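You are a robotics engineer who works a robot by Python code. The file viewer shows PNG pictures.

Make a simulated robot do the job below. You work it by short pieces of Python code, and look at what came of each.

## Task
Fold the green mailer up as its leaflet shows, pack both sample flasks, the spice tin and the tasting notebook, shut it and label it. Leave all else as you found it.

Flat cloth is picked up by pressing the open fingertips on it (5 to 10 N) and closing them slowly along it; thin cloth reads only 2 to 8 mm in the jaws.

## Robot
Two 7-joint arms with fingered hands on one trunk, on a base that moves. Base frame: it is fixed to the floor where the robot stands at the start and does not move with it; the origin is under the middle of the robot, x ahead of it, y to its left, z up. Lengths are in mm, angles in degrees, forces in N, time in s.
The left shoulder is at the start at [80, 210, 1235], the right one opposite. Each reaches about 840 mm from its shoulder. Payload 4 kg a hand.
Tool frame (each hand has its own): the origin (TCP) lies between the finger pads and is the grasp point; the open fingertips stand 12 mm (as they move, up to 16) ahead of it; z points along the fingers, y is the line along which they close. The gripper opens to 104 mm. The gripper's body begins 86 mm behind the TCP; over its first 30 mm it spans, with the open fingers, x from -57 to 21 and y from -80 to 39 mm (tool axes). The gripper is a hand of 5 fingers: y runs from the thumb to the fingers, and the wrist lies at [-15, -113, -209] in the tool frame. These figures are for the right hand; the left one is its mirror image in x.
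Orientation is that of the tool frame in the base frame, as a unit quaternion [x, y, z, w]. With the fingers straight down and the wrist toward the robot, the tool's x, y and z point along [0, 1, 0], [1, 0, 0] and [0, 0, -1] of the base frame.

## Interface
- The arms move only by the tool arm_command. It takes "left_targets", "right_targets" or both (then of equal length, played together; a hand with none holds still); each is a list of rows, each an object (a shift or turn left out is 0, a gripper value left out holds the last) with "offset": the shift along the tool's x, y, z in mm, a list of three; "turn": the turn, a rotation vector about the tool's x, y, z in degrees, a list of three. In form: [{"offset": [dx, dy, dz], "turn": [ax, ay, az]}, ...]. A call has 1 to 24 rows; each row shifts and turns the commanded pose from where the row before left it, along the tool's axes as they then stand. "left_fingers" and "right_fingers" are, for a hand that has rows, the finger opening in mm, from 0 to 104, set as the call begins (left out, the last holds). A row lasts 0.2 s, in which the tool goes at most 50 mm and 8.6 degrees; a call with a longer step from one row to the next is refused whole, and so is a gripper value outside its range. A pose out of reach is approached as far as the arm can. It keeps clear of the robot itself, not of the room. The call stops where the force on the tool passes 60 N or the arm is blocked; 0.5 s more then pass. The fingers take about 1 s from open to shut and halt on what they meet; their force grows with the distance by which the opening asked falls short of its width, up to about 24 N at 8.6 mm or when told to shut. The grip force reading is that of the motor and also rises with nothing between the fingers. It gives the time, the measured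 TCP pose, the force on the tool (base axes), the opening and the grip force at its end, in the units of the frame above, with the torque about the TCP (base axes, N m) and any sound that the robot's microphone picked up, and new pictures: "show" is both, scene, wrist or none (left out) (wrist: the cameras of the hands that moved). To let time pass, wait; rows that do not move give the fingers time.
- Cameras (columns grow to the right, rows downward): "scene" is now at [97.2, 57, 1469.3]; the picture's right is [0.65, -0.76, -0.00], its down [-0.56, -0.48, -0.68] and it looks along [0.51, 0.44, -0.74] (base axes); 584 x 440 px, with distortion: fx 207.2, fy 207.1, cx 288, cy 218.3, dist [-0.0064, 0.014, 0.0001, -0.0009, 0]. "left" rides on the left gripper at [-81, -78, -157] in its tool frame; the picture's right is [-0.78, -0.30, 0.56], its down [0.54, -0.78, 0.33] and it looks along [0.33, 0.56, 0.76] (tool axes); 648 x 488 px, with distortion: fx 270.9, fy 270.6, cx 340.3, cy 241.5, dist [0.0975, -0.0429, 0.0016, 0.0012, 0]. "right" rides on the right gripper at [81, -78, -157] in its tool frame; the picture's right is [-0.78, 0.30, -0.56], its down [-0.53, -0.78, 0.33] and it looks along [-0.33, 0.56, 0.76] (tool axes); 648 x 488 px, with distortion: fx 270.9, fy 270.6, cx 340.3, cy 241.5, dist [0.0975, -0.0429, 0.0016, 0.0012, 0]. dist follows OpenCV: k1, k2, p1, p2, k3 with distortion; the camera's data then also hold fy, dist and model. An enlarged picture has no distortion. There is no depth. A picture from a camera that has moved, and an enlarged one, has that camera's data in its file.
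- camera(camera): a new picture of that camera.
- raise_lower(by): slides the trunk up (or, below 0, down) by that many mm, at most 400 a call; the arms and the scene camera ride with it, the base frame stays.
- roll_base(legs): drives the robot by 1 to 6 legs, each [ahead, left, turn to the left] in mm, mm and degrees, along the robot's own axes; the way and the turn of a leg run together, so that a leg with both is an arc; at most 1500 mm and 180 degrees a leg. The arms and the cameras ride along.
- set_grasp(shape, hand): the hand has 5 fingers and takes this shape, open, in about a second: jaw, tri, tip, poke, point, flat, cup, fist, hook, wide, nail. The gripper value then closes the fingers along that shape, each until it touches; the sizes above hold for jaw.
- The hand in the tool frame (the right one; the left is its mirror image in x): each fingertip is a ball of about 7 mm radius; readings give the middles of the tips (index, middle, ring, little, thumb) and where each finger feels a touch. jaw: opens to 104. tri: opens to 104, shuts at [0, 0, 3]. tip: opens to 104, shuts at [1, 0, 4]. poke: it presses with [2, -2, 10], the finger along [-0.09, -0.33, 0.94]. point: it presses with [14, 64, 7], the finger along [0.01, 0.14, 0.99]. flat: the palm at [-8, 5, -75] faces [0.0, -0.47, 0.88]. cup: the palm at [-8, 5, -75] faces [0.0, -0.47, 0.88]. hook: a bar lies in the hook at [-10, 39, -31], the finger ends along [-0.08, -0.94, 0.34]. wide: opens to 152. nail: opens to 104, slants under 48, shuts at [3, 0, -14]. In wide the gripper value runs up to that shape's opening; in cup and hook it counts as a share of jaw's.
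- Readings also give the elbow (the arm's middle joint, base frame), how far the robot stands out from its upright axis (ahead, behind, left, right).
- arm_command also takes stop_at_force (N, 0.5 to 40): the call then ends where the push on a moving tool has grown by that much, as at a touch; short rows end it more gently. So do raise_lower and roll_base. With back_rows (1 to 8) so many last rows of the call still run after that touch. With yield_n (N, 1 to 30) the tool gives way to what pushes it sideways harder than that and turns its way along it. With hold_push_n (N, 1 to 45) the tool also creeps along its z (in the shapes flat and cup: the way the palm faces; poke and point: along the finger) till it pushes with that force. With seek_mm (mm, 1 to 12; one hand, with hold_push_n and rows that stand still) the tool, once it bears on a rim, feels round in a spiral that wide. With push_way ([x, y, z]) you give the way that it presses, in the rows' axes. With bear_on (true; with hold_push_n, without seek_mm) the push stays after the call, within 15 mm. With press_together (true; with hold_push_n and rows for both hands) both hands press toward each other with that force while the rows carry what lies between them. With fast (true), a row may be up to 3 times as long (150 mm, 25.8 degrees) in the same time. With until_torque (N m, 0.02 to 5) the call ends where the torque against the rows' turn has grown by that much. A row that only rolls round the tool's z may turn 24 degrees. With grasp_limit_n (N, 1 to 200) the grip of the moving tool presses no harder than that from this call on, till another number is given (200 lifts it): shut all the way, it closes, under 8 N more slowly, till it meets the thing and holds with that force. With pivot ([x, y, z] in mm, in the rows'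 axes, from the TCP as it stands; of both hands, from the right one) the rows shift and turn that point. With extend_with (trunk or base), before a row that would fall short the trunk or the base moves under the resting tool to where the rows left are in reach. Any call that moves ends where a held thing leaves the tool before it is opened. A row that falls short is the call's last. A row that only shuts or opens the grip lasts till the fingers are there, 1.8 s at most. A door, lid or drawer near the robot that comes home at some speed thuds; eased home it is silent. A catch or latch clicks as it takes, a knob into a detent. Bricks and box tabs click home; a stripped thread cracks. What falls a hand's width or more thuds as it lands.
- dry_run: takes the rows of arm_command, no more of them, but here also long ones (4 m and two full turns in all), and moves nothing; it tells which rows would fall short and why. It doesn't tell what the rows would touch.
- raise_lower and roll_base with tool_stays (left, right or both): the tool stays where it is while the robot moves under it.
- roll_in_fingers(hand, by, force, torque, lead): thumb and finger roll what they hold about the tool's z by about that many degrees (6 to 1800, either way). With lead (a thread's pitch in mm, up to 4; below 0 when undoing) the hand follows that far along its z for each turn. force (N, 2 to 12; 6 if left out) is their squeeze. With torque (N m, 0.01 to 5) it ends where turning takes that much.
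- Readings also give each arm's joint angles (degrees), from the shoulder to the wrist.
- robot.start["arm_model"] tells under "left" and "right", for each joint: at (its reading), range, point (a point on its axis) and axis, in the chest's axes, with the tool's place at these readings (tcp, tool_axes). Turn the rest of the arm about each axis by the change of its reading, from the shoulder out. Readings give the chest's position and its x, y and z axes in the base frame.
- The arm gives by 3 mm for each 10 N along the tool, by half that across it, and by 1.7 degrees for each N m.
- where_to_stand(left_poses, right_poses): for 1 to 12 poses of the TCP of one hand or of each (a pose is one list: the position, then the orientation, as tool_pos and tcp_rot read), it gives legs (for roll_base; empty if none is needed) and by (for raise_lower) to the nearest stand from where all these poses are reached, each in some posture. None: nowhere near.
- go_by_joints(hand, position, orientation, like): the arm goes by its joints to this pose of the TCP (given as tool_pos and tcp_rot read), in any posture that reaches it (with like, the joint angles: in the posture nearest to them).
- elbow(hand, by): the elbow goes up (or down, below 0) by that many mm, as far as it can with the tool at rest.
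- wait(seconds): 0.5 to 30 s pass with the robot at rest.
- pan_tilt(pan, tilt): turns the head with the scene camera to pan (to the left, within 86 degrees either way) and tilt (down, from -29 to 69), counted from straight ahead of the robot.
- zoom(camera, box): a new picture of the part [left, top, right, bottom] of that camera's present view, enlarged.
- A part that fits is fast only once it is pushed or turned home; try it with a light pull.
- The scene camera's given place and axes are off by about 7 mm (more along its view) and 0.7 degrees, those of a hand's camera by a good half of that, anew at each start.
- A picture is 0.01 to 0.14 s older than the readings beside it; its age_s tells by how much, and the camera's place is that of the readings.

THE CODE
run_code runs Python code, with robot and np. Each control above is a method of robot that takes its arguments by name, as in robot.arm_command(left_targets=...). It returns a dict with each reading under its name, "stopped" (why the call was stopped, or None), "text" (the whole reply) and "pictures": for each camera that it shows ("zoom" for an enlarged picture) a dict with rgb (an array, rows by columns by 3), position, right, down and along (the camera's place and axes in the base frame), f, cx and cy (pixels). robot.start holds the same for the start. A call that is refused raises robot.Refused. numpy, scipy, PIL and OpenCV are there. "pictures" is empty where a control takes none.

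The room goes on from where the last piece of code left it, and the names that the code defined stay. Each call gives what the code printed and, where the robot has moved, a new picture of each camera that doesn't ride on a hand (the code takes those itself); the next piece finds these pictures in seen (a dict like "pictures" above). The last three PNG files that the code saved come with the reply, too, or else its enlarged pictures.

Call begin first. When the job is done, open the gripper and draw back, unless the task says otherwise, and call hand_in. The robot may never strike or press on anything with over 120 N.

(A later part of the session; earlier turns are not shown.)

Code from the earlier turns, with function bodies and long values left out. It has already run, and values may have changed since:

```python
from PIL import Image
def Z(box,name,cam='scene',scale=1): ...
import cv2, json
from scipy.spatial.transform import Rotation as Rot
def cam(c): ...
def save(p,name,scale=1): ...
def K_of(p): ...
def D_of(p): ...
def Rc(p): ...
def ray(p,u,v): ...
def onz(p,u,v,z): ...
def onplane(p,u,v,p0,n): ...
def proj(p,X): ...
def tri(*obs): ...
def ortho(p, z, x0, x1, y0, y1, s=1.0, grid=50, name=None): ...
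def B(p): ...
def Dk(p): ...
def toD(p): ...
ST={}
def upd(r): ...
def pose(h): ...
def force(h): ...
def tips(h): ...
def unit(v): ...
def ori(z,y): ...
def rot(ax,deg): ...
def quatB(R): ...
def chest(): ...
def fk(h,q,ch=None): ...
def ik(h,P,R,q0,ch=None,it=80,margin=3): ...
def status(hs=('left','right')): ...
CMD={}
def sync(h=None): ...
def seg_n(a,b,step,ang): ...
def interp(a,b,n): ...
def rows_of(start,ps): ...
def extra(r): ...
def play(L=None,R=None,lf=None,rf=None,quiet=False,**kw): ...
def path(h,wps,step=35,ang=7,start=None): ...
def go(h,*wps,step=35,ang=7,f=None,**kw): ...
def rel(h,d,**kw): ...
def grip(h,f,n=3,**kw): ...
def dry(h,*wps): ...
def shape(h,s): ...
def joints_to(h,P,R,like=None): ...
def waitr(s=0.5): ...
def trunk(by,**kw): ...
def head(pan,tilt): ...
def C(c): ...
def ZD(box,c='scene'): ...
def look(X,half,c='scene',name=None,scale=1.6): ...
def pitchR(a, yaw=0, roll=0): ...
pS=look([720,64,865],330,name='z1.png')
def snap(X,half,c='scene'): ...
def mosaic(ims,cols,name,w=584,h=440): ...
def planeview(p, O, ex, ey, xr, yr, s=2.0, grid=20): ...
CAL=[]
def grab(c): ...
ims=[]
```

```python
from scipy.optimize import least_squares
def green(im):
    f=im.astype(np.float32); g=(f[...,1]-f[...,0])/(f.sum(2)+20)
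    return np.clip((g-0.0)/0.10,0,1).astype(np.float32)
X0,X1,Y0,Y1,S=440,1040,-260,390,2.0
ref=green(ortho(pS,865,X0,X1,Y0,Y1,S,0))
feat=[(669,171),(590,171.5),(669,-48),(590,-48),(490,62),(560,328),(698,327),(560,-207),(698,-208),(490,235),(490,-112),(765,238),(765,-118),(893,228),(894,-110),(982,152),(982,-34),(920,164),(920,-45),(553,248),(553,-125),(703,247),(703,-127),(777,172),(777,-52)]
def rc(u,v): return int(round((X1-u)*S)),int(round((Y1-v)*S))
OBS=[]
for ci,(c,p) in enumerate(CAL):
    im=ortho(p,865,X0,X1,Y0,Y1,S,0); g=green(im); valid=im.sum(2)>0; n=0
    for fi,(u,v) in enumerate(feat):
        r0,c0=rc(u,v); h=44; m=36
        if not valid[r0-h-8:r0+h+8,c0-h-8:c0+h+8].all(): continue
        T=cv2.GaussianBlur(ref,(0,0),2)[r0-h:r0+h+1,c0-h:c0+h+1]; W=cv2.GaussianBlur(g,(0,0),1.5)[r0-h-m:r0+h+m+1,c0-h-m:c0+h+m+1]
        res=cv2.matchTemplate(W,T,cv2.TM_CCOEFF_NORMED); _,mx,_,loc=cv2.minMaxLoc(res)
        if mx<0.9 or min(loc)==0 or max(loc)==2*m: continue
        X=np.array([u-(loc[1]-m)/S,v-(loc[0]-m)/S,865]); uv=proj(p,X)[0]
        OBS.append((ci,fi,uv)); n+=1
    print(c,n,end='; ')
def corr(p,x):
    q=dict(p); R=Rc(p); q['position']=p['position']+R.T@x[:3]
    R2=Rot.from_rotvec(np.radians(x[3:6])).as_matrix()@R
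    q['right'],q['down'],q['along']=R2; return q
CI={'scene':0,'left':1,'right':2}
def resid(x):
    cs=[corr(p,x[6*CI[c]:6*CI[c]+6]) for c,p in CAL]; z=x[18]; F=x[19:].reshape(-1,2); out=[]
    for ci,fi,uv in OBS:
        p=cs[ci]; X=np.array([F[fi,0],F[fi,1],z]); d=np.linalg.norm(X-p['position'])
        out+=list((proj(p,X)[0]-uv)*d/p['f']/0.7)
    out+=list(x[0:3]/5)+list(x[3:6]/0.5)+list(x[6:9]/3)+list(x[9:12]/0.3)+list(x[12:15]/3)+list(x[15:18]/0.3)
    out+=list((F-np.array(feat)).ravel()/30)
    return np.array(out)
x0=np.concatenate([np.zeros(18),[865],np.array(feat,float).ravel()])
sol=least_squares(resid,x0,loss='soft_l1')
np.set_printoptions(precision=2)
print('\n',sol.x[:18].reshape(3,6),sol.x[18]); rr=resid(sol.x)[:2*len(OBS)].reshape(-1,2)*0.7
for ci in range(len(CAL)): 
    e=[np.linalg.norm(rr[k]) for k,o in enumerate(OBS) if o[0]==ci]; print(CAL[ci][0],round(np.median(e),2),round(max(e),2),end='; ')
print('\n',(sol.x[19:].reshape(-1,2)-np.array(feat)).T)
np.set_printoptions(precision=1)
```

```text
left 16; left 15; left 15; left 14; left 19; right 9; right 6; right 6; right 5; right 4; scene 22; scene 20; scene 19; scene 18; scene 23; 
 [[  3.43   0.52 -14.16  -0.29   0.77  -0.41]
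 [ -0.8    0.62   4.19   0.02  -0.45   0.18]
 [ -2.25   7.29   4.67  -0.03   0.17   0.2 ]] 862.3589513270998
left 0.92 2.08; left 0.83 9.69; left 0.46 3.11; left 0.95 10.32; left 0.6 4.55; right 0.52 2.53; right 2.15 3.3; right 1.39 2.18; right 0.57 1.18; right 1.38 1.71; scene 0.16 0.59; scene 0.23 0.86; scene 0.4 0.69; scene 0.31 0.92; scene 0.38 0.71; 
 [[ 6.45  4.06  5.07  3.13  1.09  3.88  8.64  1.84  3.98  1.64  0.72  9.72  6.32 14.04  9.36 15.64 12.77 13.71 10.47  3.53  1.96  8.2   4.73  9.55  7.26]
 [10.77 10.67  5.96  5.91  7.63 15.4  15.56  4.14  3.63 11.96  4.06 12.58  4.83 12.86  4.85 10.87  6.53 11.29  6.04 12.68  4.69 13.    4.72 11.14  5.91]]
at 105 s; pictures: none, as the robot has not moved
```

```python
def green(im):
    f=cv2.GaussianBlur(im.astype(np.float32),(0,0),0.8); g=(f[...,1]-f[...,0])
    lum=f.sum(2); gn=g/(lum+20); m=gn>0.06
    hi=np.median(g[m]) if m.any() else 40; lo=np.median(g[(gn<0)&(lum>0)])
    return np.clip((g-lo)/(hi-lo)*2-0.5,0,1).astype(np.float32)
def match(xc):
    global OBS
    refp=corr(pS,xc[:6]); z=xc[18]
    ref=green(ortho(refp,z,X0,X1,Y0,Y1,S,0)); OBS=[]; F=[]
    for (u,v) in feat:
        uv=proj(pS,[u,v,865])[0]; F.append(onz(refp,uv[0],uv[1],z)[:2])
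    for ci,(c,p0) in enumerate(CAL):
        p=corr(p0,xc[6*CI[c]:6*CI[c]+6])
        im=ortho(p,z,X0,X1,Y0,Y1,S,0); g=green(im); valid=im.sum(2)>0; n=0
        for fi,(u,v) in enumerate(F):
            r0,c0=rc(u,v); h=40; m=16
            if not valid[r0-h-4:r0+h+4,c0-h-4:c0+h+4].all(): continue
            T=cv2.GaussianBlur(ref,(0,0),2)[r0-h:r0+h+1,c0-h:c0+h+1]; W=cv2.GaussianBlur(g,(0,0),1.5)[r0-h-m:r0+h+m+1,c0-h-m:c0+h+m+1]
            res=cv2.matchTemplate(W,T,cv2.TM_CCOEFF_NORMED); _,mx,_,loc=cv2.minMaxLoc(res)
            if mx<0.88 or min(loc)==0 or max(loc)==2*m: continue
            X=np.array([u-(loc[1]-m)/S,v-(loc[0]-m)/S,z]); OBS.append((ci,fi,proj(p,X)[0])); n+=1
        print(c[0],n,end='; ')
def solve(x0,res=None):
    sol=least_squares(res or resid,x0,loss='soft_l1')
    print('\n',np.round(sol.x[:18],2).reshape(3,6).tolist(),sol.x[18]); rr=resid(sol.x)[:2*len(OBS)].reshape(-1,2)*0.7
    for ci in range(len(CAL)):
        e=[np.linalg.norm(rr[k]) for k,o in enumerate(OBS) if o[0]==ci]; print(CAL[ci][0][0],round(np.median(e),2),round(max(e),2),end='; ')
    print('\n',(sol.x[19:].reshape(-1,2)-np.array(feat)).T[:,:5]); return sol.x
xc=sol.x
match(xc); xc=solve(xc)
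# touch
def tipoff(h,i=0): return np.array(ST[h+'_fingertips'][i])
def at_tip(h,P,R,i=0): return (np.array(P,float)-R@tipoff(h,i),R)
Rl=pitchR(20,-45)
go('left',at_tip('left',[620,140,960],Rl),at_tip('left',[620,140,885],Rl),quiet=True)
r=rel('left',[0,0,-25],step=2,stop_at_force=3)
print(r['text'][:900]); print(tips('left')[0])
```

```text
l 19; l 16; l 15; l 16; l 20; r 23; r 16; r 19; r 16; r 17; s 23; s 21; s 20; s 20; s 24; 
 [[4.34, -0.22, -13.41, -0.2, 0.86, -0.41], [-0.78, 1.33, 4.6, 0.13, -0.5, 0.15], [-2.26, 7.09, 5.92, 0.11, 0.36, 0.15]] 860.6975361708106
l 0.75 2.37; l 0.91 7.62; l 0.55 2.23; l 1.04 2.29; l 0.9 3.32; r 0.8 3.18; r 2.09 3.98; r 0.91 2.38; r 0.48 1.15; r 1.4 3.09; s 0.24 0.59; s 0.32 0.79; s 0.45 0.9; s 0.37 0.72; s 0.42 0.77; 
 [[ 6.6  4.7  5.2  3.4  1.6]
 [11.5 11.2  6.3  6.   7.8]]
   {"left joints allow a turn about the tool's z of": [150.0, -20.0], 'stopped in row 11 (left hand)': "the force on the tool changed by as much as was asked; the commanded pose now lies on the row's line, as far along as the tool got"}
  STOPPED: stopped in row 11 (left hand): the force on the tool changed by as much as was asked; the commanded pose now lies on the row's line, as far along as the tool got
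time_s: 110.8
left_tool_pos: [530.0, 351.3, 872.0]
left_tcp_rot: [0.83, 0.531, 0.095, 0.145]
left_wrist_force: [-0.6, -0.8, 0.9]
left_torque: [0.01, 0.0, 0.0]
left_width: 0.0
left_grasp_force: 0.0
left_shape: poke
left_fingertips: [[-2.3, -0.8, 3.6], [9.3, -4.2, -48.0], [24.8, -7.2, -54.1], [37.2, -8.7, -61.2], [-7.0, -3.2, -41.1]]
left_joint angles: [17.4, 8.7, -23.0, 73.5, 54.1, -44.5, -66.1]
left_elbow: [81.7, 358.8, 1052.0]
right_tool_pos: [508.4, -13.6, 1080.4]
right_tcp_rot: [0.558, 0.801, 0.178, 0.126]
right_wrist_force: [0.1, -0.3, -0.2]
right_torque: [0.03, -0.02, 0.0]
right_width: 0.0
right_grasp_force: 0.2
right_shape: poke
right_fingertips: [[1.7, -0.5, 2.7], [-8.7, -3.8, -46.7], [-24.5, -6.6, -54.3], [-37.6, -8.2, -61.2], [6.0, -3.1, -41.2]]
right_joint angles: [-10.4, -33.4, 32.8, 137.4, 32.7, -46.8, -15.8]
right_elbow: [55.1, -140.2, 1112.4]
left joints allow a turn about 
[618.2 141.5 868.3]
at 111 s; pictures: scene
```

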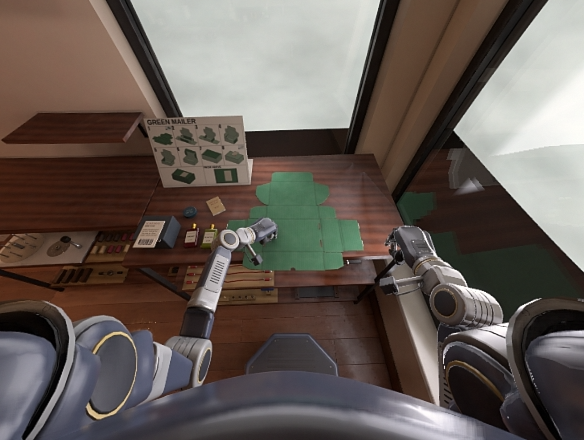

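```python
XC=xc[:18].copy()
def C(c): return corr(toD(robot.camera(camera=c)['pictures'][c]),XC[6*CI[c]:6*CI[c]+6])
def ZD(box,c='scene'): return corr(toD(robot.zoom(camera=c,box=[float(b) for b in box])['pictures']['zoom']),XC[6*CI[c]:6*CI[c]+6])
def draw(p,pts=(),lines=(),name=None,scale=1.6,balls=()):
    im=cv2.resize(p['rgb'],None,fx=scale,fy=scale,interpolation=cv2.INTER_CUBIC)
    f=lambda X:(proj(p,X)+0.5)*scale-0.5
    for X in pts:
        uv=f(X)[0]; cv2.drawMarker(im,(int(round(uv[0])),int(round(uv[1]))),(255,255,0),cv2.MARKER_CROSS,8,1)
    for X in balls:
        uv=f(X)[0]; r=7/((np.array(X)-p['position'])@p['along'])*p['f']*scale
        if r>0 and abs(uv).max()<5000: cv2.circle(im,(int(round(uv[0])),int(round(uv[1]))),int(round(r)),(255,60,255),1,cv2.LINE_AA)
    for L in lines:
        L=np.array(L,float); P=np.concatenate([np.linspace(L[i],L[i+1],6) for i in range(len(L)-1)]); uv=f(P)
        for a,b in zip(uv[:-1],uv[1:]):
            if max(abs(a).max(),abs(b).max())<5000: cv2.line(im,tuple(np.round(a*16).astype(int)),tuple(np.round(b*16).astype(int)),(255,255,0),1,cv2.LINE_AA,4)
    if name: Image.fromarray(im).save(name)
    return im
waitr(1); status(['left']); t=tips('left')[0]; print(t)
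z=look(t,70); draw(z,balls=[t],name='z1.png')
z=look(t,70,'left'); draw(z,balls=[t],name='z2.png')
ZB=861.0
pSc=corr(pS,XC[:6]); ortho(pSc,ZB,460,1020,-220,360,2.0,20,'o1.png');
```

```text
L p [619.4 143.5 872. ] z [0.24, -0.24, -0.94] y [0.66, -0.67, 0.34] F [-0.2  0.4  0.8] w 0.0 g 0.0 poke q [17, 9, -23, 74, 54, -44, -66] elb [ 202.  307. 1052.]
[618.1 141.5 868.3]
at 112 s; pictures: scene, z1.png, z2.png, o1.png
```

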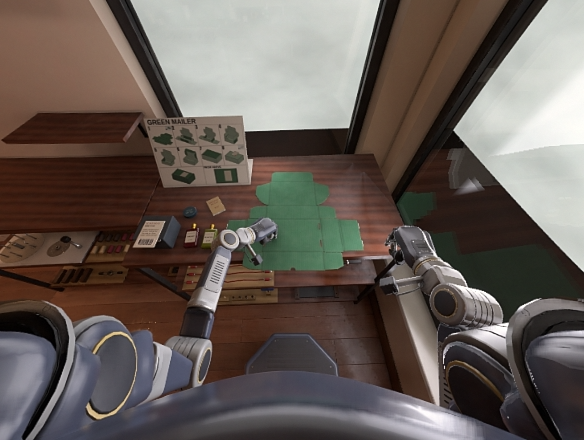

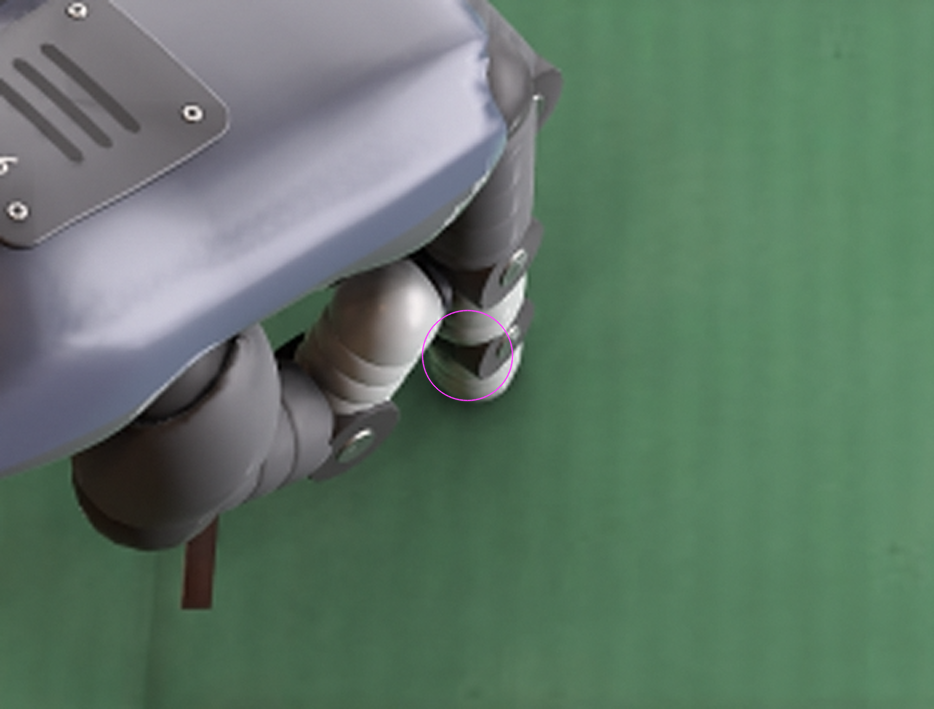

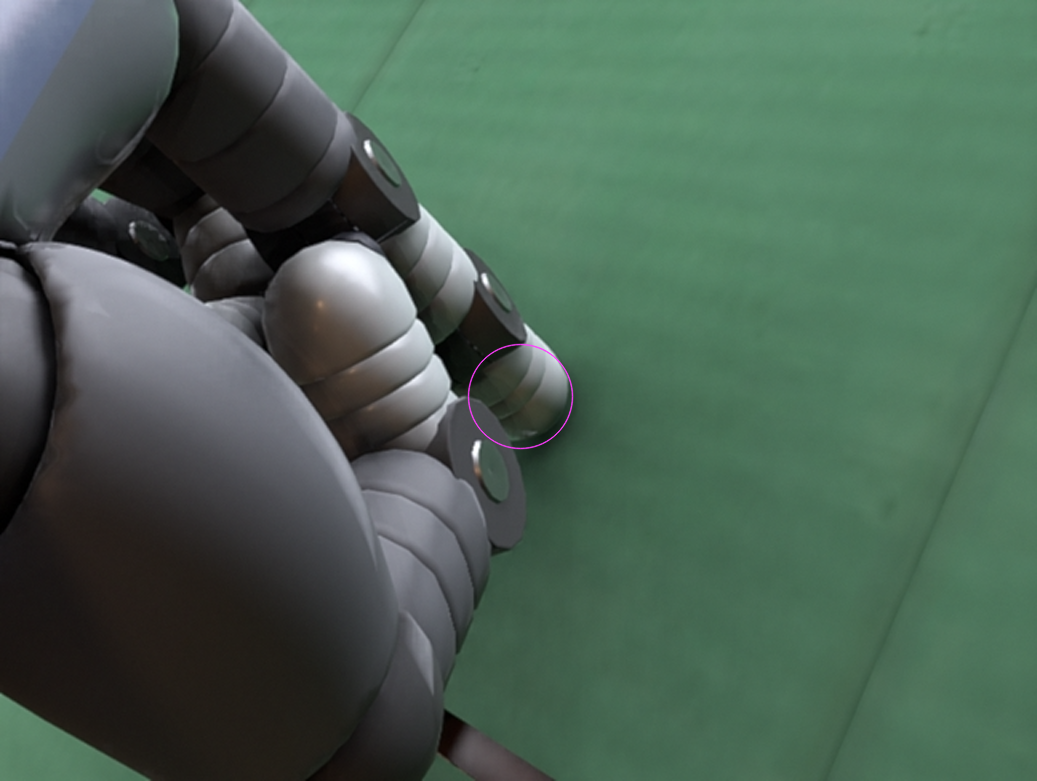

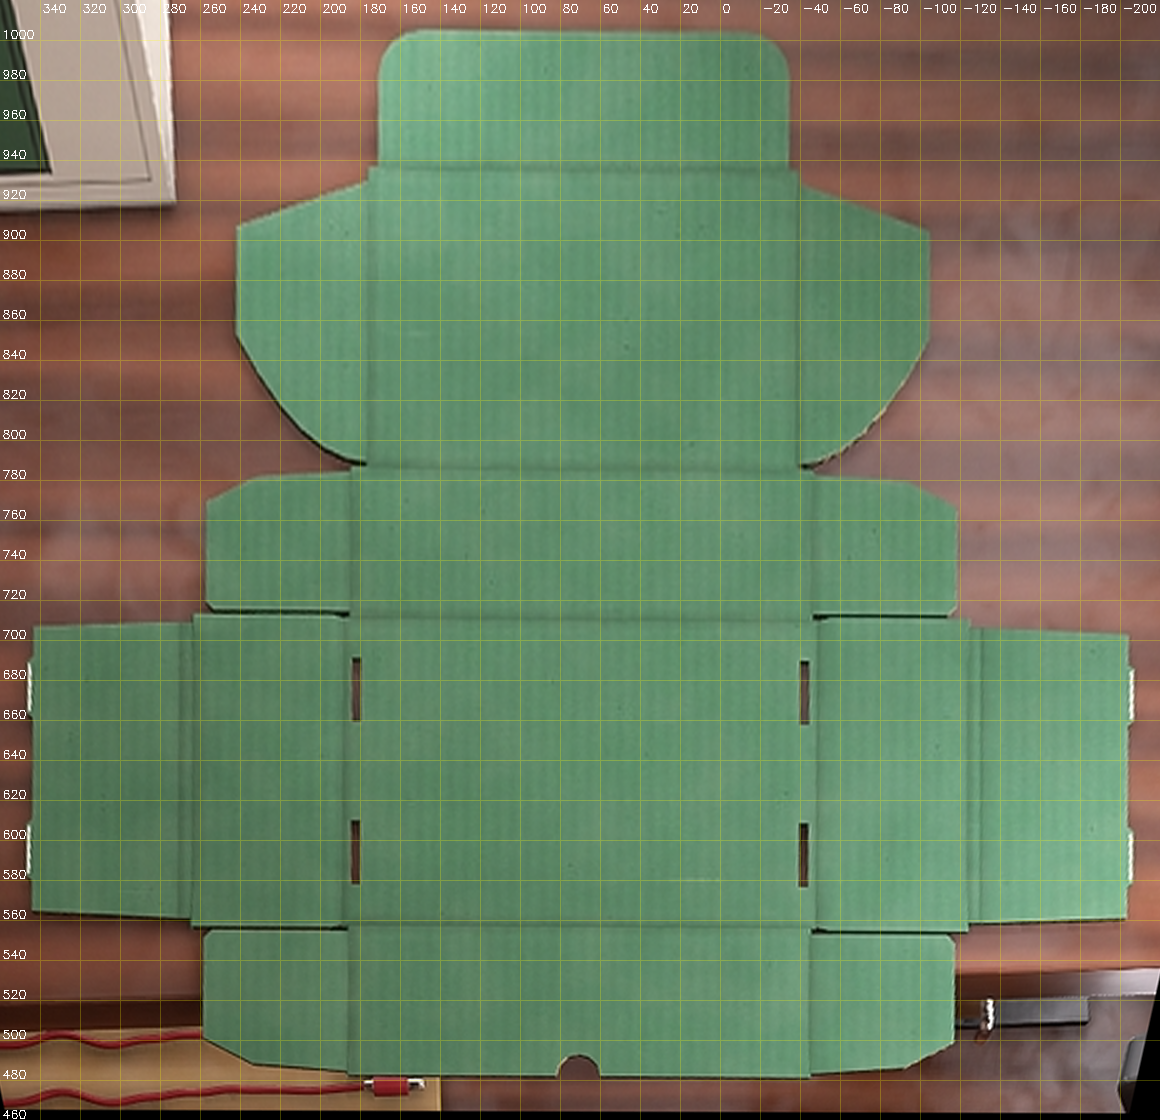

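```python
lib2=r'''
ZH=860.0   # hinge plane height
BOX=dict(u=634.0,v=70.5,yaw=-0.35,front=0,back=0,lid=0,tuck=0,wingL=0,wingR=0,eFL=0,eFR=0,eBL=0,eBR=0,sL=0,sR=0,b1L=0,b2L=0,b1R=0,b2R=0)
HU,HV=77.0,117.7
def T4(R=np.eye(3),t=(0,0,0)):
    M=np.eye(4); M[:3,:3]=R; M[:3,3]=t; return M
def hinge(p,out,ang):
    # child frame: x outward from the crease, z the inner face's normal
    x=np.array([out[0],out[1],0.]); z=np.array([0,0,1.]); R=np.stack([x,np.cross(z,x),z],1)
    return T4(R@rot([0,1,0],-ang),[p[0],p[1],0])
def frames(b=None):
    b=b or BOX; F={}
    F['base']=T4(rot([0,0,1],b['yaw']),[b['u'],b['v'],ZH+b.get('dz',0)])
    F['front']=F['base']@hinge((-HU,0),(-1,0),b['front']); F['back']=F['base']@hinge((HU,0),(1,0),b['back'])
    F['lid']=F['back']@hinge((75,0),(1,0),b['lid']); F['tuck']=F['lid']@hinge((150,0),(1,0),b['tuck'])
    for S,s in (('L',1),('R',-1)):
        F['wing'+S]=F['lid']@hinge((0,s*107.5),(0,s),b['wing'+S])
        F['eF'+S]=F['front']@hinge((0,-s*115.3),(0,-s),b['eF'+S]); F['eB'+S]=F['back']@hinge((0,s*115.3),(0,s),b['eB'+S])
        F['s'+S]=F['base']@hinge((0,s*HV),(0,s),b['s'+S]); F['b1'+S]=F['s'+S]@hinge((77,0),(1,0),b['b1'+S]); F['b2'+S]=F['b1'+S]@hinge((6.7,0),(1,0),b['b2'+S])
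    return F
def poly(k):
    rect=lambda a,h:[(0,-h),(a,-h),(a,h),(0,h),(0,-h)]
    if k=='base': return [(-HU,-HV),(HU,-HV),(HU,HV),(-HU,HV),(-HU,-HV)]
    if k in('front','back'): return rect(75,115.3)
    if k=='lid': return rect(150,107.5)
    if k=='tuck': return [(0,-103),(48,-103),(63,-97),(69,-82),(69,82),(63,97),(48,103),(0,103)]
    if k[0]=='w': s=-1 if k[-1]=='L' else 1; return [(x,s*y) for x,y in [(0,1),(15,3.5),(28,11),(45,29),(66,66),(66,120),(0,143)]]
    if k[0]=='e': s=1 if k in('eFL','eBR') else -1; return [(x,s*y) for x,y in [(0,3),(69,3),(72,6),(72,57),(47,69),(0,73)]]
    if k[0]=='s': return rect(77,78)
    if k[:2]=='b1': return rect(6.7,74)
    return [(0,-74),(73.5,-71),(73.5,-54),(76,-54),(76,-27),(73.5,-27),(73.5,27),(76,27),(76,54),(73.5,54),(73.5,71),(0,74)]
def W(k,x,y,z=0,b=None): return (frames(b)[k]@np.array([x,y,z,1.]))[:3]
def wire(b=None,keys=None):
    F=frames(b); out=[]
    for k,M in F.items():
        if keys is None or k in keys: out.append([(M@np.array([x,y,0,1.]))[:3] for x,y in poly(k)])
    return out
def bx(**kw):
    b=dict(BOX); b.update(kw); return b
def sim_path(h,ps,ch=None,q0=None):
    q=np.array(q0 if q0 is not None else ST[h+'_joint angles'],float); worst=0; el=[]
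    for P,R in ps:
        q,e,pts=ik(h,P,R,q,ch); worst=max(worst,e); el.append(pts[3])
    return q,worst,np.array(el)
'''
open('lib2.py','w').write(lib2); exec(lib2)
draw(pSc,lines=wire(),name='z1.png',scale=2);
def front_arc(Rf,angs,r=58):
    return [at_tip('right',W('front',r,10,-8,bx(front=a)),Rf(a)) for a in angs]
opts={'palmdown':lambda a:pitchR(85-40*a/125,20),
      'palmup':lambda a:pitchR(90-45*a/125,0,180),
      'shake':lambda a:pitchR(85-45*a/125,35,90),
      'shake2':lambda a:pitchR(80-40*a/125,35,120),
      'shake-':lambda a:pitchR(85-45*a/125,0,-90)}
for k,Rf in opts.items():
    w=front_arc(Rf,range(0,130,25)); ps=path('right',[(w[0][0]+[-30,0,0],w[0][1])]+w)
    print(k,np.round(w[0][1][:,1],2))
    for dz in (0,-120):
        c,Rch=chest(); q,e,el=sim_path('right',ps,(c+[0,0,dz],Rch)); q1,_,_=sim_path('right',ps[:-8],(c+[0,0,dz],Rch)); print('   ',dz,q1.round(),q.round(),round(e,1),el[:,1].min().round())
```

```text
palmdown [0.1 0.  1. ]
    0 [-25.  -3. -14.  36.  17.  83. -11.] [-15. -11.  -9.  81.  20.  12. -21.] 11.2 -242.0
    -120 [-39. -20.  -1.  77.  22.  59. -21.] [ 34. -20. -45. 105.  33. -14. -48.] 24.5 -247.0
palmup [-0. -0. -1.]
    0 [ 76. -63. -39.  86.  36.  -7.  82.] [104. -63. -77.  78. -63. -65. 169.] 5.6 -144.0
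    -120 [ 59. -63. -56. 109. -42. -27. 169.] [103. -63. -98.  90. -60. -89. 169.] 27.4 -195.0
shake [ 0.6 -0.8  0. ]
    0 [-12. -14. -33.  67.  67.  53.  27.] [  5.   4. -51.  86. 134.  66. -54.] 0.2 -195.0
    -120 [ 30. -41. -42.  96.  30.  23.  28.] [ 78. -63. -72. 104. -69. -29.  67.] 22.0 -159.0
shake2 [ 0.4 -0.8 -0.5]
    0 [ 47. -41. -44.  83.  51.  10.  26.] [ 91. -63. -64.  83. -86. -31. 105.] 0.3 -145.0
    -120 [ 54. -61. -46. 108. -32.  -7.  91.] [ 86. -63. -84.  98. -78. -55.  96.] 24.4 -180.0
shake- [0. 1. 0.]
    0 [-22. -21.  -6.  80. -28.  21. -60.] [ -89.   10.   83.   90.   31.  -56. -111.] 0.3 -287.0
    -120 [-44. -28.   5. 108. -26.  -1. -53.] [ -75.   23.   72.  107.   18.  -79. -105.] 29.6 -277.0
at 112 s; pictures: z1.png
```

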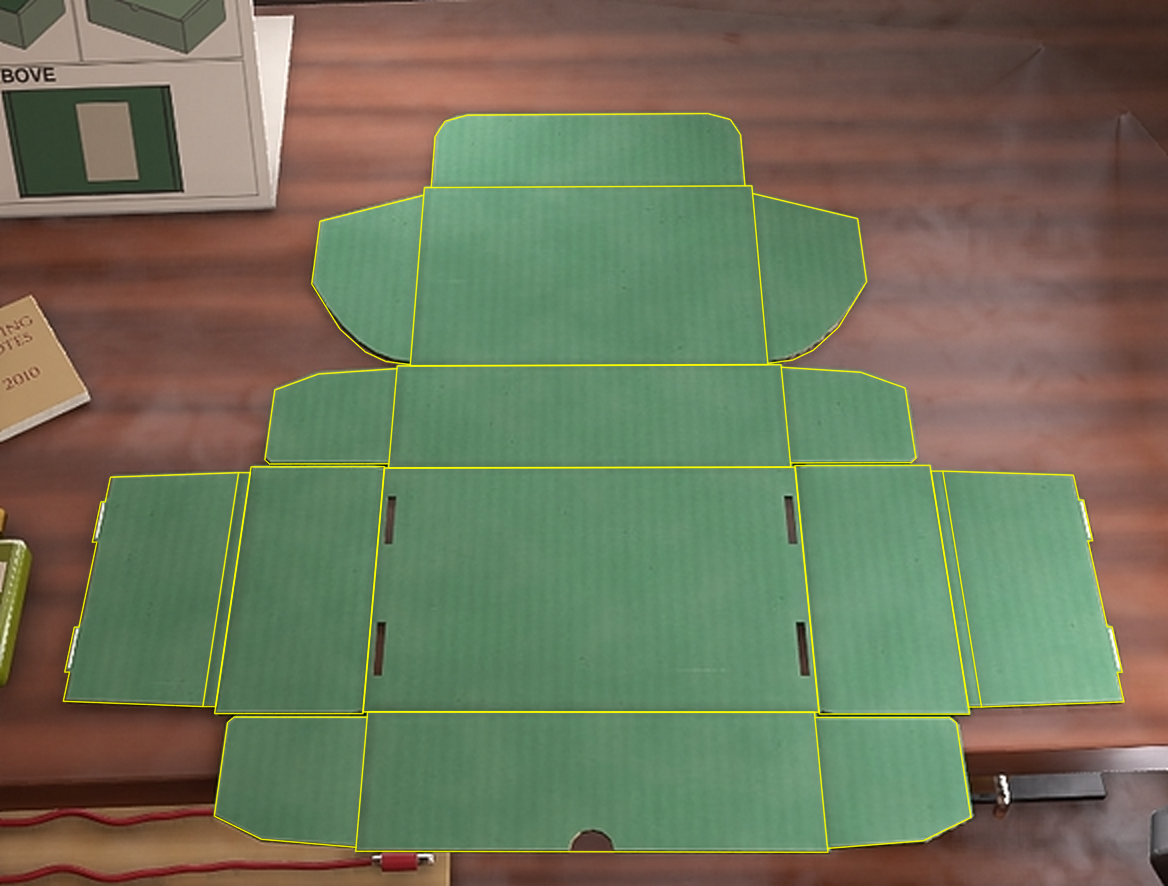

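```python
lib3=r'''
MCP=np.array([[6,33,-75],[-12,32,-74],[-28,27,-77],[-43,20,-82]],float)
LNK=np.array([[42,26,19],[44,28,19],[42,26,19],[37,22,18]],float)
def chain(base,tip,L,sgn,ratio=0.75):
    d=tip-base; D=np.linalg.norm(d); best=None
    for c in np.radians(np.arange(0,125,2.)):
        a=np.array([0,c,c*(1+ratio)]); P=np.cumsum(np.stack([L*np.cos(a),L*np.sin(a)],1),0)
        e=abs(np.linalg.norm(P[-1])-D)
        if best is None or e<best[0]: best=(e,P)
    P=best[1]; e1=d/D; n=unit(np.cross([sgn,0,0],e1)); ph=np.arctan2(P[-1,1],P[-1,0]); k=D/np.linalg.norm(P[-1])
    Q=k*P@np.array([[np.cos(ph),-np.sin(ph)],[np.sin(ph),np.cos(ph)]])
    return [base]+[base+q[0]*e1+q[1]*n for q in Q]
def hand_spheres(h,ft=None):
    m=np.array([1 if h=='right' else -1,1,1.]); ft=np.array(ft if ft is not None else ST[h+'_fingertips'],float)*m; out=[]
    for i in range(4):
        ch=chain(MCP[i],ft[i],LNK[i],1)
        for j,(r0,r1) in enumerate(((9.5,8.5),(8.5,7.5),(7.5,7))):
            for t in np.linspace(0,1,5 if j==0 else 4)[1:]: out.append((*(ch[j]+(ch[j+1]-ch[j])*t),r0+(r1-r0)*t,i if (j==2 and t==1) else 10+i))
    ch=chain(np.array([6,-18,-92.]),ft[4],np.array([46,34,24.]),-1,1.6)
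    for j,(r0,r1) in enumerate(((17,13),(11,9),(8.5,7))):
        for t in np.linspace(0,1,5)[1:]: out.append((*(ch[j]+(ch[j+1]-ch[j])*t),r0+(r1-r0)*t,4 if (j==2 and t==1) else 14))
    for x in (5,-17,-40):
        for y,z,r in ((24,-80,16),(3,-90,19),(-20,-101,21)): out.append((x,y,z,r,20))
    out+=[(-15,-40,-115,33,20),(-15,-62,-138,36,21),(-15,-85,-168,40,21),(-15,-113,-209,55,22),(81,-78,-157,24,23),(50,-80,-165,12,23)]
    a=np.array(out,float); a[:,:3]*=m; return a
def hs_world(sp,P,R): return sp[:,:3]@R.T+P
def panel_dist(pts,k,M):
    L=(pts-M[:3,3])@M[:3,:3]; pg=np.array(poly(k),np.float32).reshape(-1,1,2)
    d=np.array([-cv2.pointPolygonTest(pg,(float(x),float(y)),True) for x,y in L[:,:2]]).clip(0)
    return np.sqrt(d*d+L[:,2]**2)-1
def desk_edge(v): return 531-0.03*(v-70)
def clear(h,P,R,b=None,sp=None,thr=6,skip=()):
    sp=hand_spheres(h) if sp is None else sp; pts=hs_world(sp,P,R); out={}
    for k,M in frames(b).items():
        if k in skip: continue
        d=panel_dist(pts,k,M)-sp[:,3]
        for i in np.where(d<thr)[0]:
            key=(k,int(sp[i,4])); out[key]=round(min(out.get(key,99),float(d[i])),1)
    d=np.sqrt((desk_edge(pts[:,1])-pts[:,0]).clip(0)**2+(pts[:,2]-859).clip(0)**2+(830-pts[:,2]).clip(0)**2)-sp[:,3]
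    for i in np.where(d<thr)[0]:
        key=('desk',int(sp[i,4])); out[key]=round(min(out.get(key,99),float(d[i])),1)
    return out
def hh(PL,PR,spL=None,spR=None):
    a=hand_spheres('left') if spL is None else spL; b=hand_spheres('right') if spR is None else spR
    A=hs_world(a,*PL); Bw=hs_world(b,*PR); d=np.linalg.norm(A[:,None]-Bw[None],axis=2)-a[:,3,None]-b[None,:,3]
    i,j=np.unravel_index(d.argmin(),d.shape); return round(float(d.min())),int(a[i,4]),int(b[j,4])
def draw_hand(im,p,h,scale):
    sp=hand_spheres(h); pts=hs_world(sp,*pose(h)); uv=(proj(p,pts)+0.5)*scale-0.5
    for X,q,s in zip(pts,uv,sp):
        r=s[3]/((X-p['position'])@p['along'])*p['f']*scale
        if 0<r<2000 and abs(q).max()<5000: cv2.circle(im,(int(q[0]),int(q[1])),int(r),(255,60,255),1,cv2.LINE_AA)
    return im
def touches(r=None):
    return {k:v for k,v in (r or ST).items() if 'touch' in k or 'feel' in k}
'''
open('lib3.py','w').write(lib3); exec(lib3)
rel('left',[0,0,70],quiet=True); shape('left','jaw')
Rl=pitchR(0,-90)
go('left',([645,80,930],Rl),([645,80,878],Rl),quiet=True)
r=rel('left',[0,0,-14],step=2,stop_at_force=4,quiet=True)
r=grip('left',None,n=5,hold_push_n=8,bear_on=True)
status(['left']); print(tips('left'))
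z=look([620,80,920],220); im=draw(z,scale=1.6); draw_hand(im,z,'left',1.6); Image.fromarray(im).save('z1.png')
```

```text
STOPPED: stopped in row 5 (left hand): the force on the tool changed by as much as was asked; the commanded pose now lies on the row's line, as far along as the tool got
   {'left_mean force': [-1.5, 1.07, 6.32], 'left_still pressing with': 8, 'left_touch': [None, [8.7, 61.5, 11.8], None, None, None], 'right_mean force': [0.13, -0.02, -0.14], "left joints allow a turn about the tool's z of": [20.0, -170.0]}
L p [644.6  78.7 873.3] z [0.0, -0.02, -1.0] y [0.0, -1.0, 0.02] F [-1.2  1.9  8.9] w 102.8 g 0.0 jaw q [-1, 44, -29, 36, 59, -69, -83] elb [ 378.  296. 1128.]
[[638.7  21.3 871.2]
 [656.   20.2 870.4]
 [671.6  19.3 873.3]
 [687.9  22.2 893. ]
 [644.  139.5 870.4]]
at 119 s; pictures: scene, z1.png
```

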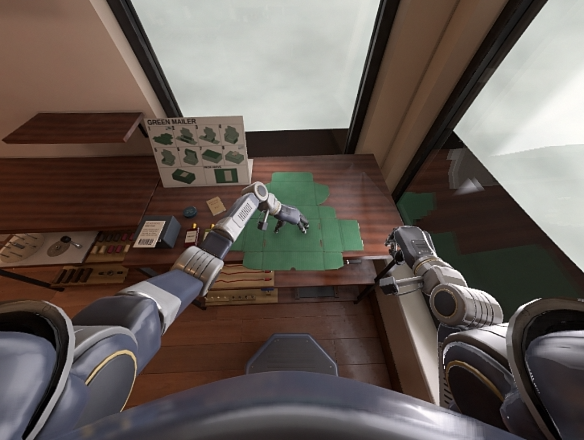

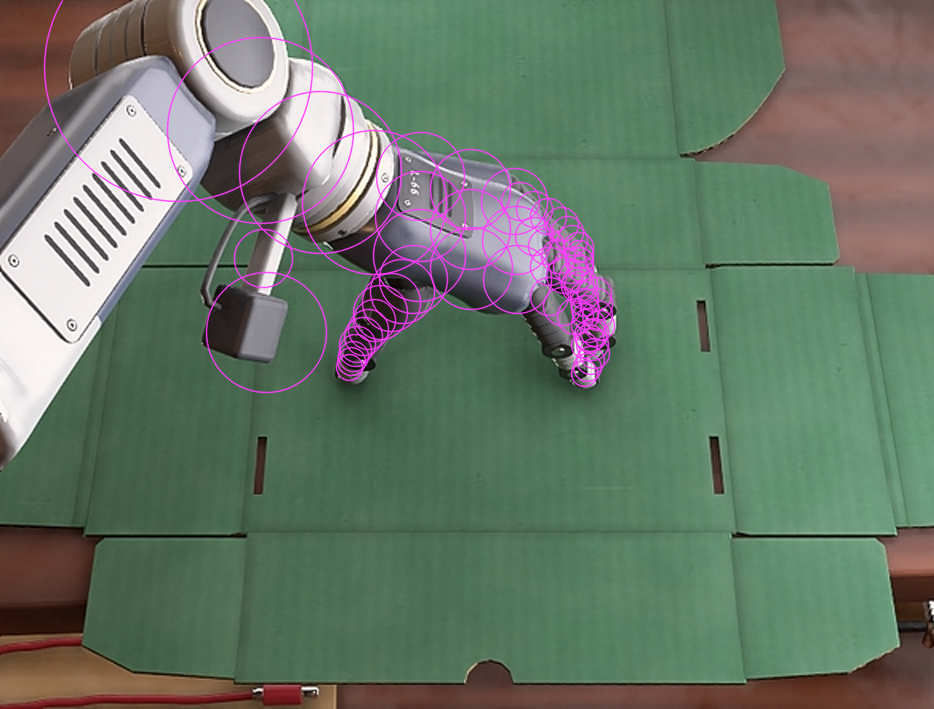

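```python
MCP[:,0]=[10,-9,-27,-43]
Rf=lambda a:pitchR(85-35*a/125,35,90)
def fa(a,r=56): return at_tip('right',W('front',r,25,-8.5,bx(front=a)),Rf(a))
for a in (0,30,60,90,120,135):
    print(a,fa(a)[0],clear('right',*fa(a),b=bx(front=a)),hh(pose('left'),fa(a)))
p0=fa(-12); 
wps=[([440,-100,980],pitchR(55,20,45)),(p0[0]+[-75,-20,10],p0[1]),(p0[0]+[-50,0,0],p0[1])]
print(dry('right',*wps,p0,fa(60),fa(125)))
print([clear('right',*w,thr=15) for w in path('right',wps)])
go('right',*wps,quiet=True); status()
```

```text
0 [498.8  44.3 850. ] {('front', 10): -8.5, ('front', 0): 0.5, ('front', 11): 5.4, ('front', 14): 2.4} (128, 0, 0)
30 [501.9  44.2 879.6] {('front', 10): -5.2, ('front', 0): 0.5} (122, 10, 10)
60 [519.2  44.  903.7] {('front', 10): -1.2, ('front', 0): 0.5} (101, 10, 10)
90 [546.   43.8 915.9] {('front', 10): 0.9, ('front', 0): 0.5} (73, 10, 10)
120 [575.2  43.6 913.1] {('front', 10): 2.2, ('front', 0): 0.5} (43, 10, 10)
135 [588.2  43.6 906.2] {('front', 10): 2.9, ('front', 0): 0.5} (30, 10, 10)
every row is in reach
right fingertips at the last pose, as now bent (base frame): [[531.0, 245.0, 911.0], [502.0, 210.0, 935.0], [490.0, 198.0, 928.0], [482.0, 189.0, 923.0], [511.0, 221.0, 943.0]]
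[{}, {}, {}, {}, {}, {}, {}, {}, {}, {}, {}, {}, {}, {}, {}, {}]
L p [645.1  79.4 873.1] z [0.0, -0.01, -1.0] y [0.0, -1.0, 0.01] F [-0.9  1.8  7.3] w 102.2 g 0.0 jaw q [-1, 44, -29, 36, 59, -69, -83] elb [ 376.  296. 1124.]
R p [454.5  42.4 838. ] z [0.82, 0.57, -0.03] y [0.57, -0.82, 0.0] F [-0.4 -0.7  0.2] w 0.0 g 0.1 poke q [-14, -8, -44, 41, 62, 76, 55] elb [ 129. -154. 1058.]
at 122 s; pictures: scene
```

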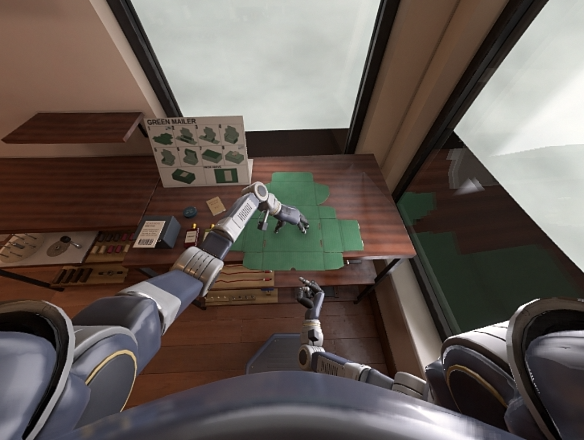

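```python
Rf=lambda a:pitchR(np.interp(a,[-12,0,60,125],[95,95,75,50]),35,90)
def fa(a,r=60): return at_tip('right',W('front',r,25,-8.5,bx(front=a)),Rf(a))
def meanF(h,s=1.0):
    waitr(s); return force(h)
F0=meanF('right'); print('F0',F0)
go('right',fa(-12),quiet=True)
for a0,a1 in ((-12,15),(15,35),(35,60)):
    go('right',*[fa(a) for a in np.linspace(a0,a1,6)[1:]],quiet=True,stop_at_force=12)
    print(a1,meanF('right'),force('left'),tips('right')[0])
z=look([600,70,890],220); draw(z,lines=wire(bx(front=60),['front','base','eFL','eFR']),name='z1.png')
go('right',*[fa(a) for a in np.linspace(60,-5,8)[1:]],quiet=True)
z=look([600,70,890],220); draw(z,lines=wire(bx(front=30),['front','base','eFL','eFR']),name='z2.png');
```

```text
F0 [ 0.6 -0.6  0.5]
15 [ 0.5 -0.9 -2.4] [-1.5  1.8  9.4] [498.3  44.  867.4]
35 [-2.1 -0.4 -2. ] [1.5 1.1 6.7] [503.6  44.7 887.1]
60 [-5.1  0.5 -2.4] [ 3.9 -1.   6.8] [518.7  44.4 908.7]
at 135 s; pictures: scene, z1.png, z2.png
```

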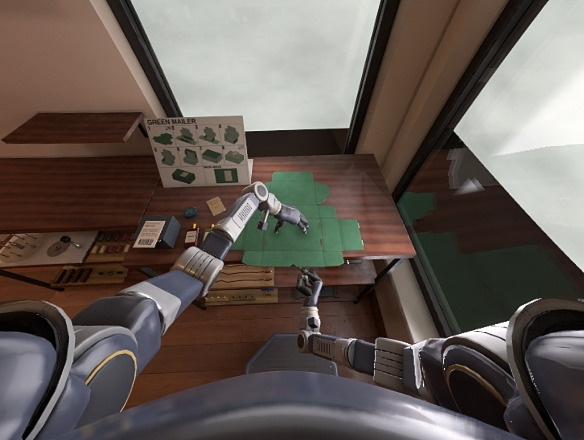

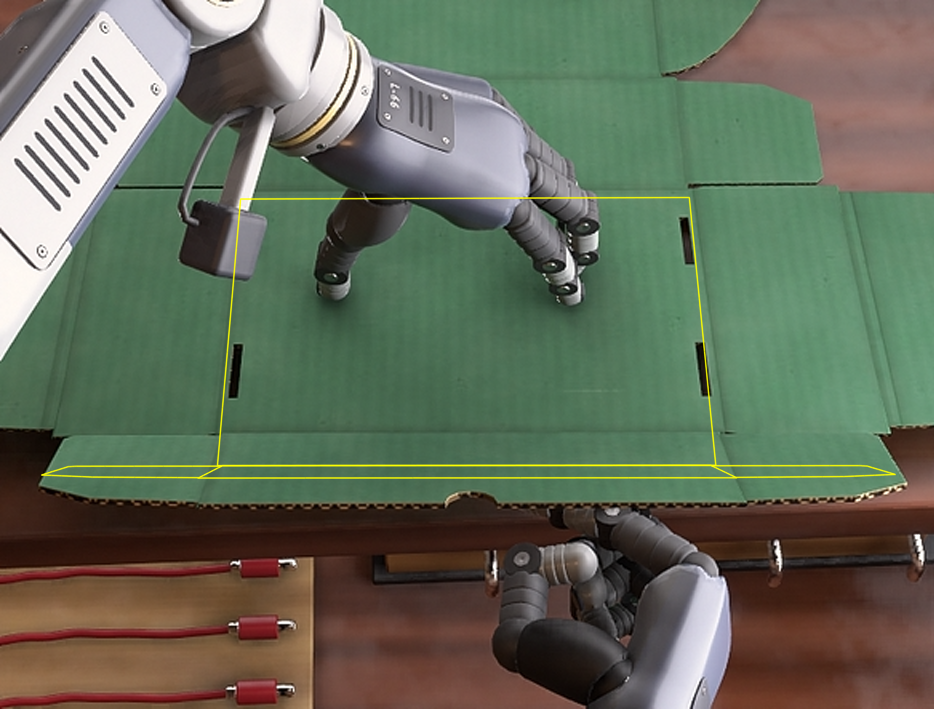

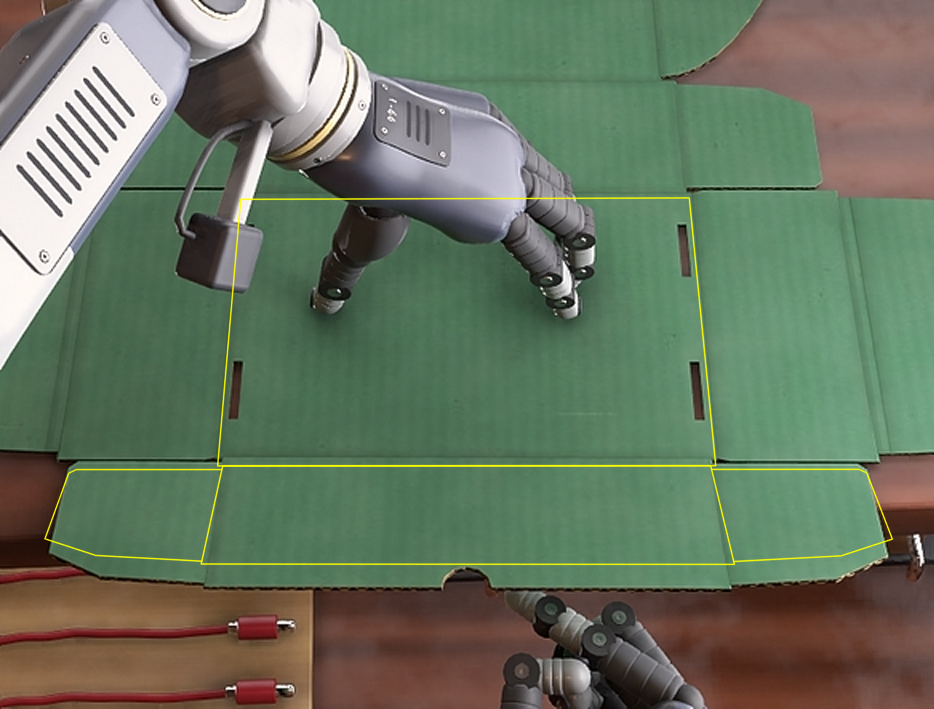

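```python
lib4=r'''
def fit(obs,keys,b=None,apply=True):
    """obs: (picture, scale, panel, x, y, col, row)"""
    b=dict(b or BOX); b.setdefault('dz',0)
    def res(x):
        bb=dict(b); bb.update(zip(keys,x)); F=frames(bb); o=[]
        for p,s,k,px,py,c,r in obs:
            X=(F[k]@np.array([px,py,0,1.]))[:3]; d=np.linalg.norm(X-p['position'])
            o+=list((proj(p,X)[0]-((np.array([c,r])+0.5)/s-0.5))*d/p['f'])
        return np.array(o)
    s=least_squares(res,[b[k] for k in keys]); out={k:round(float(v),1) for k,v in zip(keys,s.x)}
    print('fit',out,'res',np.linalg.norm(s.fun.reshape(-1,2),axis=1))
    if apply: BOX.update(out)
    return out
SLOTS=[(41,112),(-41,112),(41,-112),(-41,-112)]
def slots(p,apply=True,which=(0,1,2,3),m=14):
    F=frames()['base']; got=[]
    for i in which:
        x,y=SLOTS[i]; c=(F@np.array([x,y,1,1.]))[:3]
        im=planeview(p,c,-F[:3,1],F[:3,0],(-8-m,8+m),(-22-m,22+m),3,0); g=green(im)
        T=np.ones((132,48),np.float32); T[19:113,17:31]=0; T=cv2.GaussianBlur(T,(0,0),2)
        res=cv2.matchTemplate(g,T,cv2.TM_CCOEFF_NORMED); _,mx,_,loc=cv2.minMaxLoc(res)
        if mx>0.7: got.append(((x,y),(x+m-loc[1]/3,y+m-loc[0]/3),round(mx,2)))
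    if len(got)<2: print('slots: only',got); return None
    A=np.array([g[0] for g in got],float); Bq=np.array([g[1] for g in got]); a=A-A.mean(0); bq=Bq-Bq.mean(0)
    th=np.arctan2((a[:,0]*bq[:,1]-a[:,1]*bq[:,0]).sum(),(a*bq).sum()); R2=rot([0,0,1],np.degrees(th))[:2,:2]; t=Bq.mean(0)-R2@A.mean(0)
    c=(F@np.array([t[0],t[1],0,1]))[:3]; out=dict(u=round(float(c[0]),1),v=round(float(c[1]),1),yaw=round(float(BOX['yaw']+np.degrees(th)),2))
    print('slots',len(got),out,'res',np.abs(A@R2.T+t-Bq).max().round(1))
    if apply: BOX.update(out)
    return out
def press(h,N,d=(0,0,-1),maxd=25,k=2.6):
    """go down to a touch, then by position till the push is about N"""
    d=unit(d); f0=meanF(h,0.6)
    rel(h,d*maxd,step=2,stop_at_force=3,quiet=True)
    for i in range(3):
        f=-(meanF(h,0.6)-f0)@d
        if f>N-2: break
        rel(h,d*min(5,(N-f)/k),step=2,quiet=True)
    print('press',h,round(float(-(meanF(h,0.5)-f0)@d),1),pose(h)[0],CMD[h][0])
def meanF(h,s=1.0):
    waitr(s); return force(h)
'''
open('lib4.py','w').write(lib4); exec(lib4)
slots(z)
fit([(z,1.6,'front',75,-115.3,204,585),(z,1.6,'front',75,115.3,731,586)],['front'])
sync('left'); rel('left',[0,0,10],quiet=True); go('left',[632,75,882],quiet=True); press('left',16)
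status(['left']); print(tips('left'))
```

```text
slots 3 {'u': 637.2, 'v': 70.2, 'yaw': -0.59} res 0.4
fit {'front': 17.0} res [0.4 0.8]
  STOPPED: stopped in row 4 (left hand): the force on the tool changed by as much as was asked; the commanded pose now lies on the row's line, as far along as the tool got
press left 15.7 [631.3  74.  872. ] [631.1  74.1 863.8]
L p [631.3  74.  872. ] z [0.0, -0.03, -1.0] y [-0.0, -1.0, 0.03] F [-4.2  4.8 16.5] w 93.9 g 0.2 jaw q [-1, 42, -29, 40, 58, -69, -82] elb [ 363.  299. 1121.]
[[625.9  15.4 872.3]
 [642.1  15.5 870.2]
 [658.   14.4 872.8]
 [674.2  17.4 892.5]
 [631.8 132.7 869.5]]
at 145 s; pictures: scene
```

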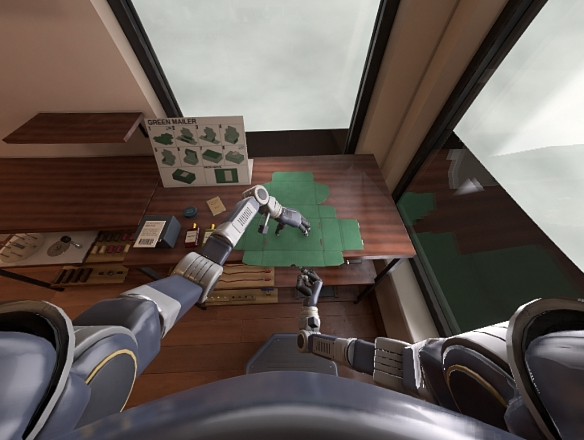

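```python
Rf=lambda a:pitchR(np.interp(a,[-12,0,60,125],[95,95,78,55]),35,90)
def fa(a,r=61): return at_tip('right',W('front',r,25,-8.5,bx(front=a)),Rf(a))
go('right',fa(5),quiet=True)
for a0,a1 in ((5,40),(40,65),(65,90),(90,110)):
    r=go('right',*[fa(a) for a in np.linspace(a0,a1,7)[1:]],quiet=True,stop_at_force=14)
    print(a1,meanF('right',0.6),force('left'),tips('right')[0],W('front',61,25,-8.5,bx(front=a1)),pose('left')[0])
    if r['stopped']: break
z1=look([600,70,890],220); draw(z1,lines=wire(bx(front=110),['front','base','eFL','eFR']),name='z1.png')
go('right',*[fa(a) for a in np.linspace(110,40,8)[1:]],quiet=True)
z=look([600,70,890],220); slots(z); draw(z,lines=wire(bx(front=70),['front','base','eFL','eFR']),name='z2.png');
```

```text
40 [-2.  -0.5 -4. ] [-1.   1.  15.3] [508.   42.4 893.5] [507.8  46.5 892.7] [633.1  72.9 872.4]
65 [-4.   0.3 -2.4] [ 1.2  1.2 15. ] [523.2  46.  913.3] [526.5  46.3 911.7] [632.6  74.6 873. ]
90 [-2.5  1.6  1.4] [ 1.3 -0.9 12.8] [556.6  40.1 919.9] [551.4  46.1 921. ] [632.7  74.  872.7]
110 [-1.7 -0.9  0.1] [ 0.2  0.9 15.3] [566.   51.2 926.4] [572.8  45.9 920.2] [632.3  74.5 873.1]
slots 3 {'u': 640.6, 'v': 69.4, 'yaw': -0.61} res 1.4
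at 161 s; pictures: scene, z1.png, z2.png
```

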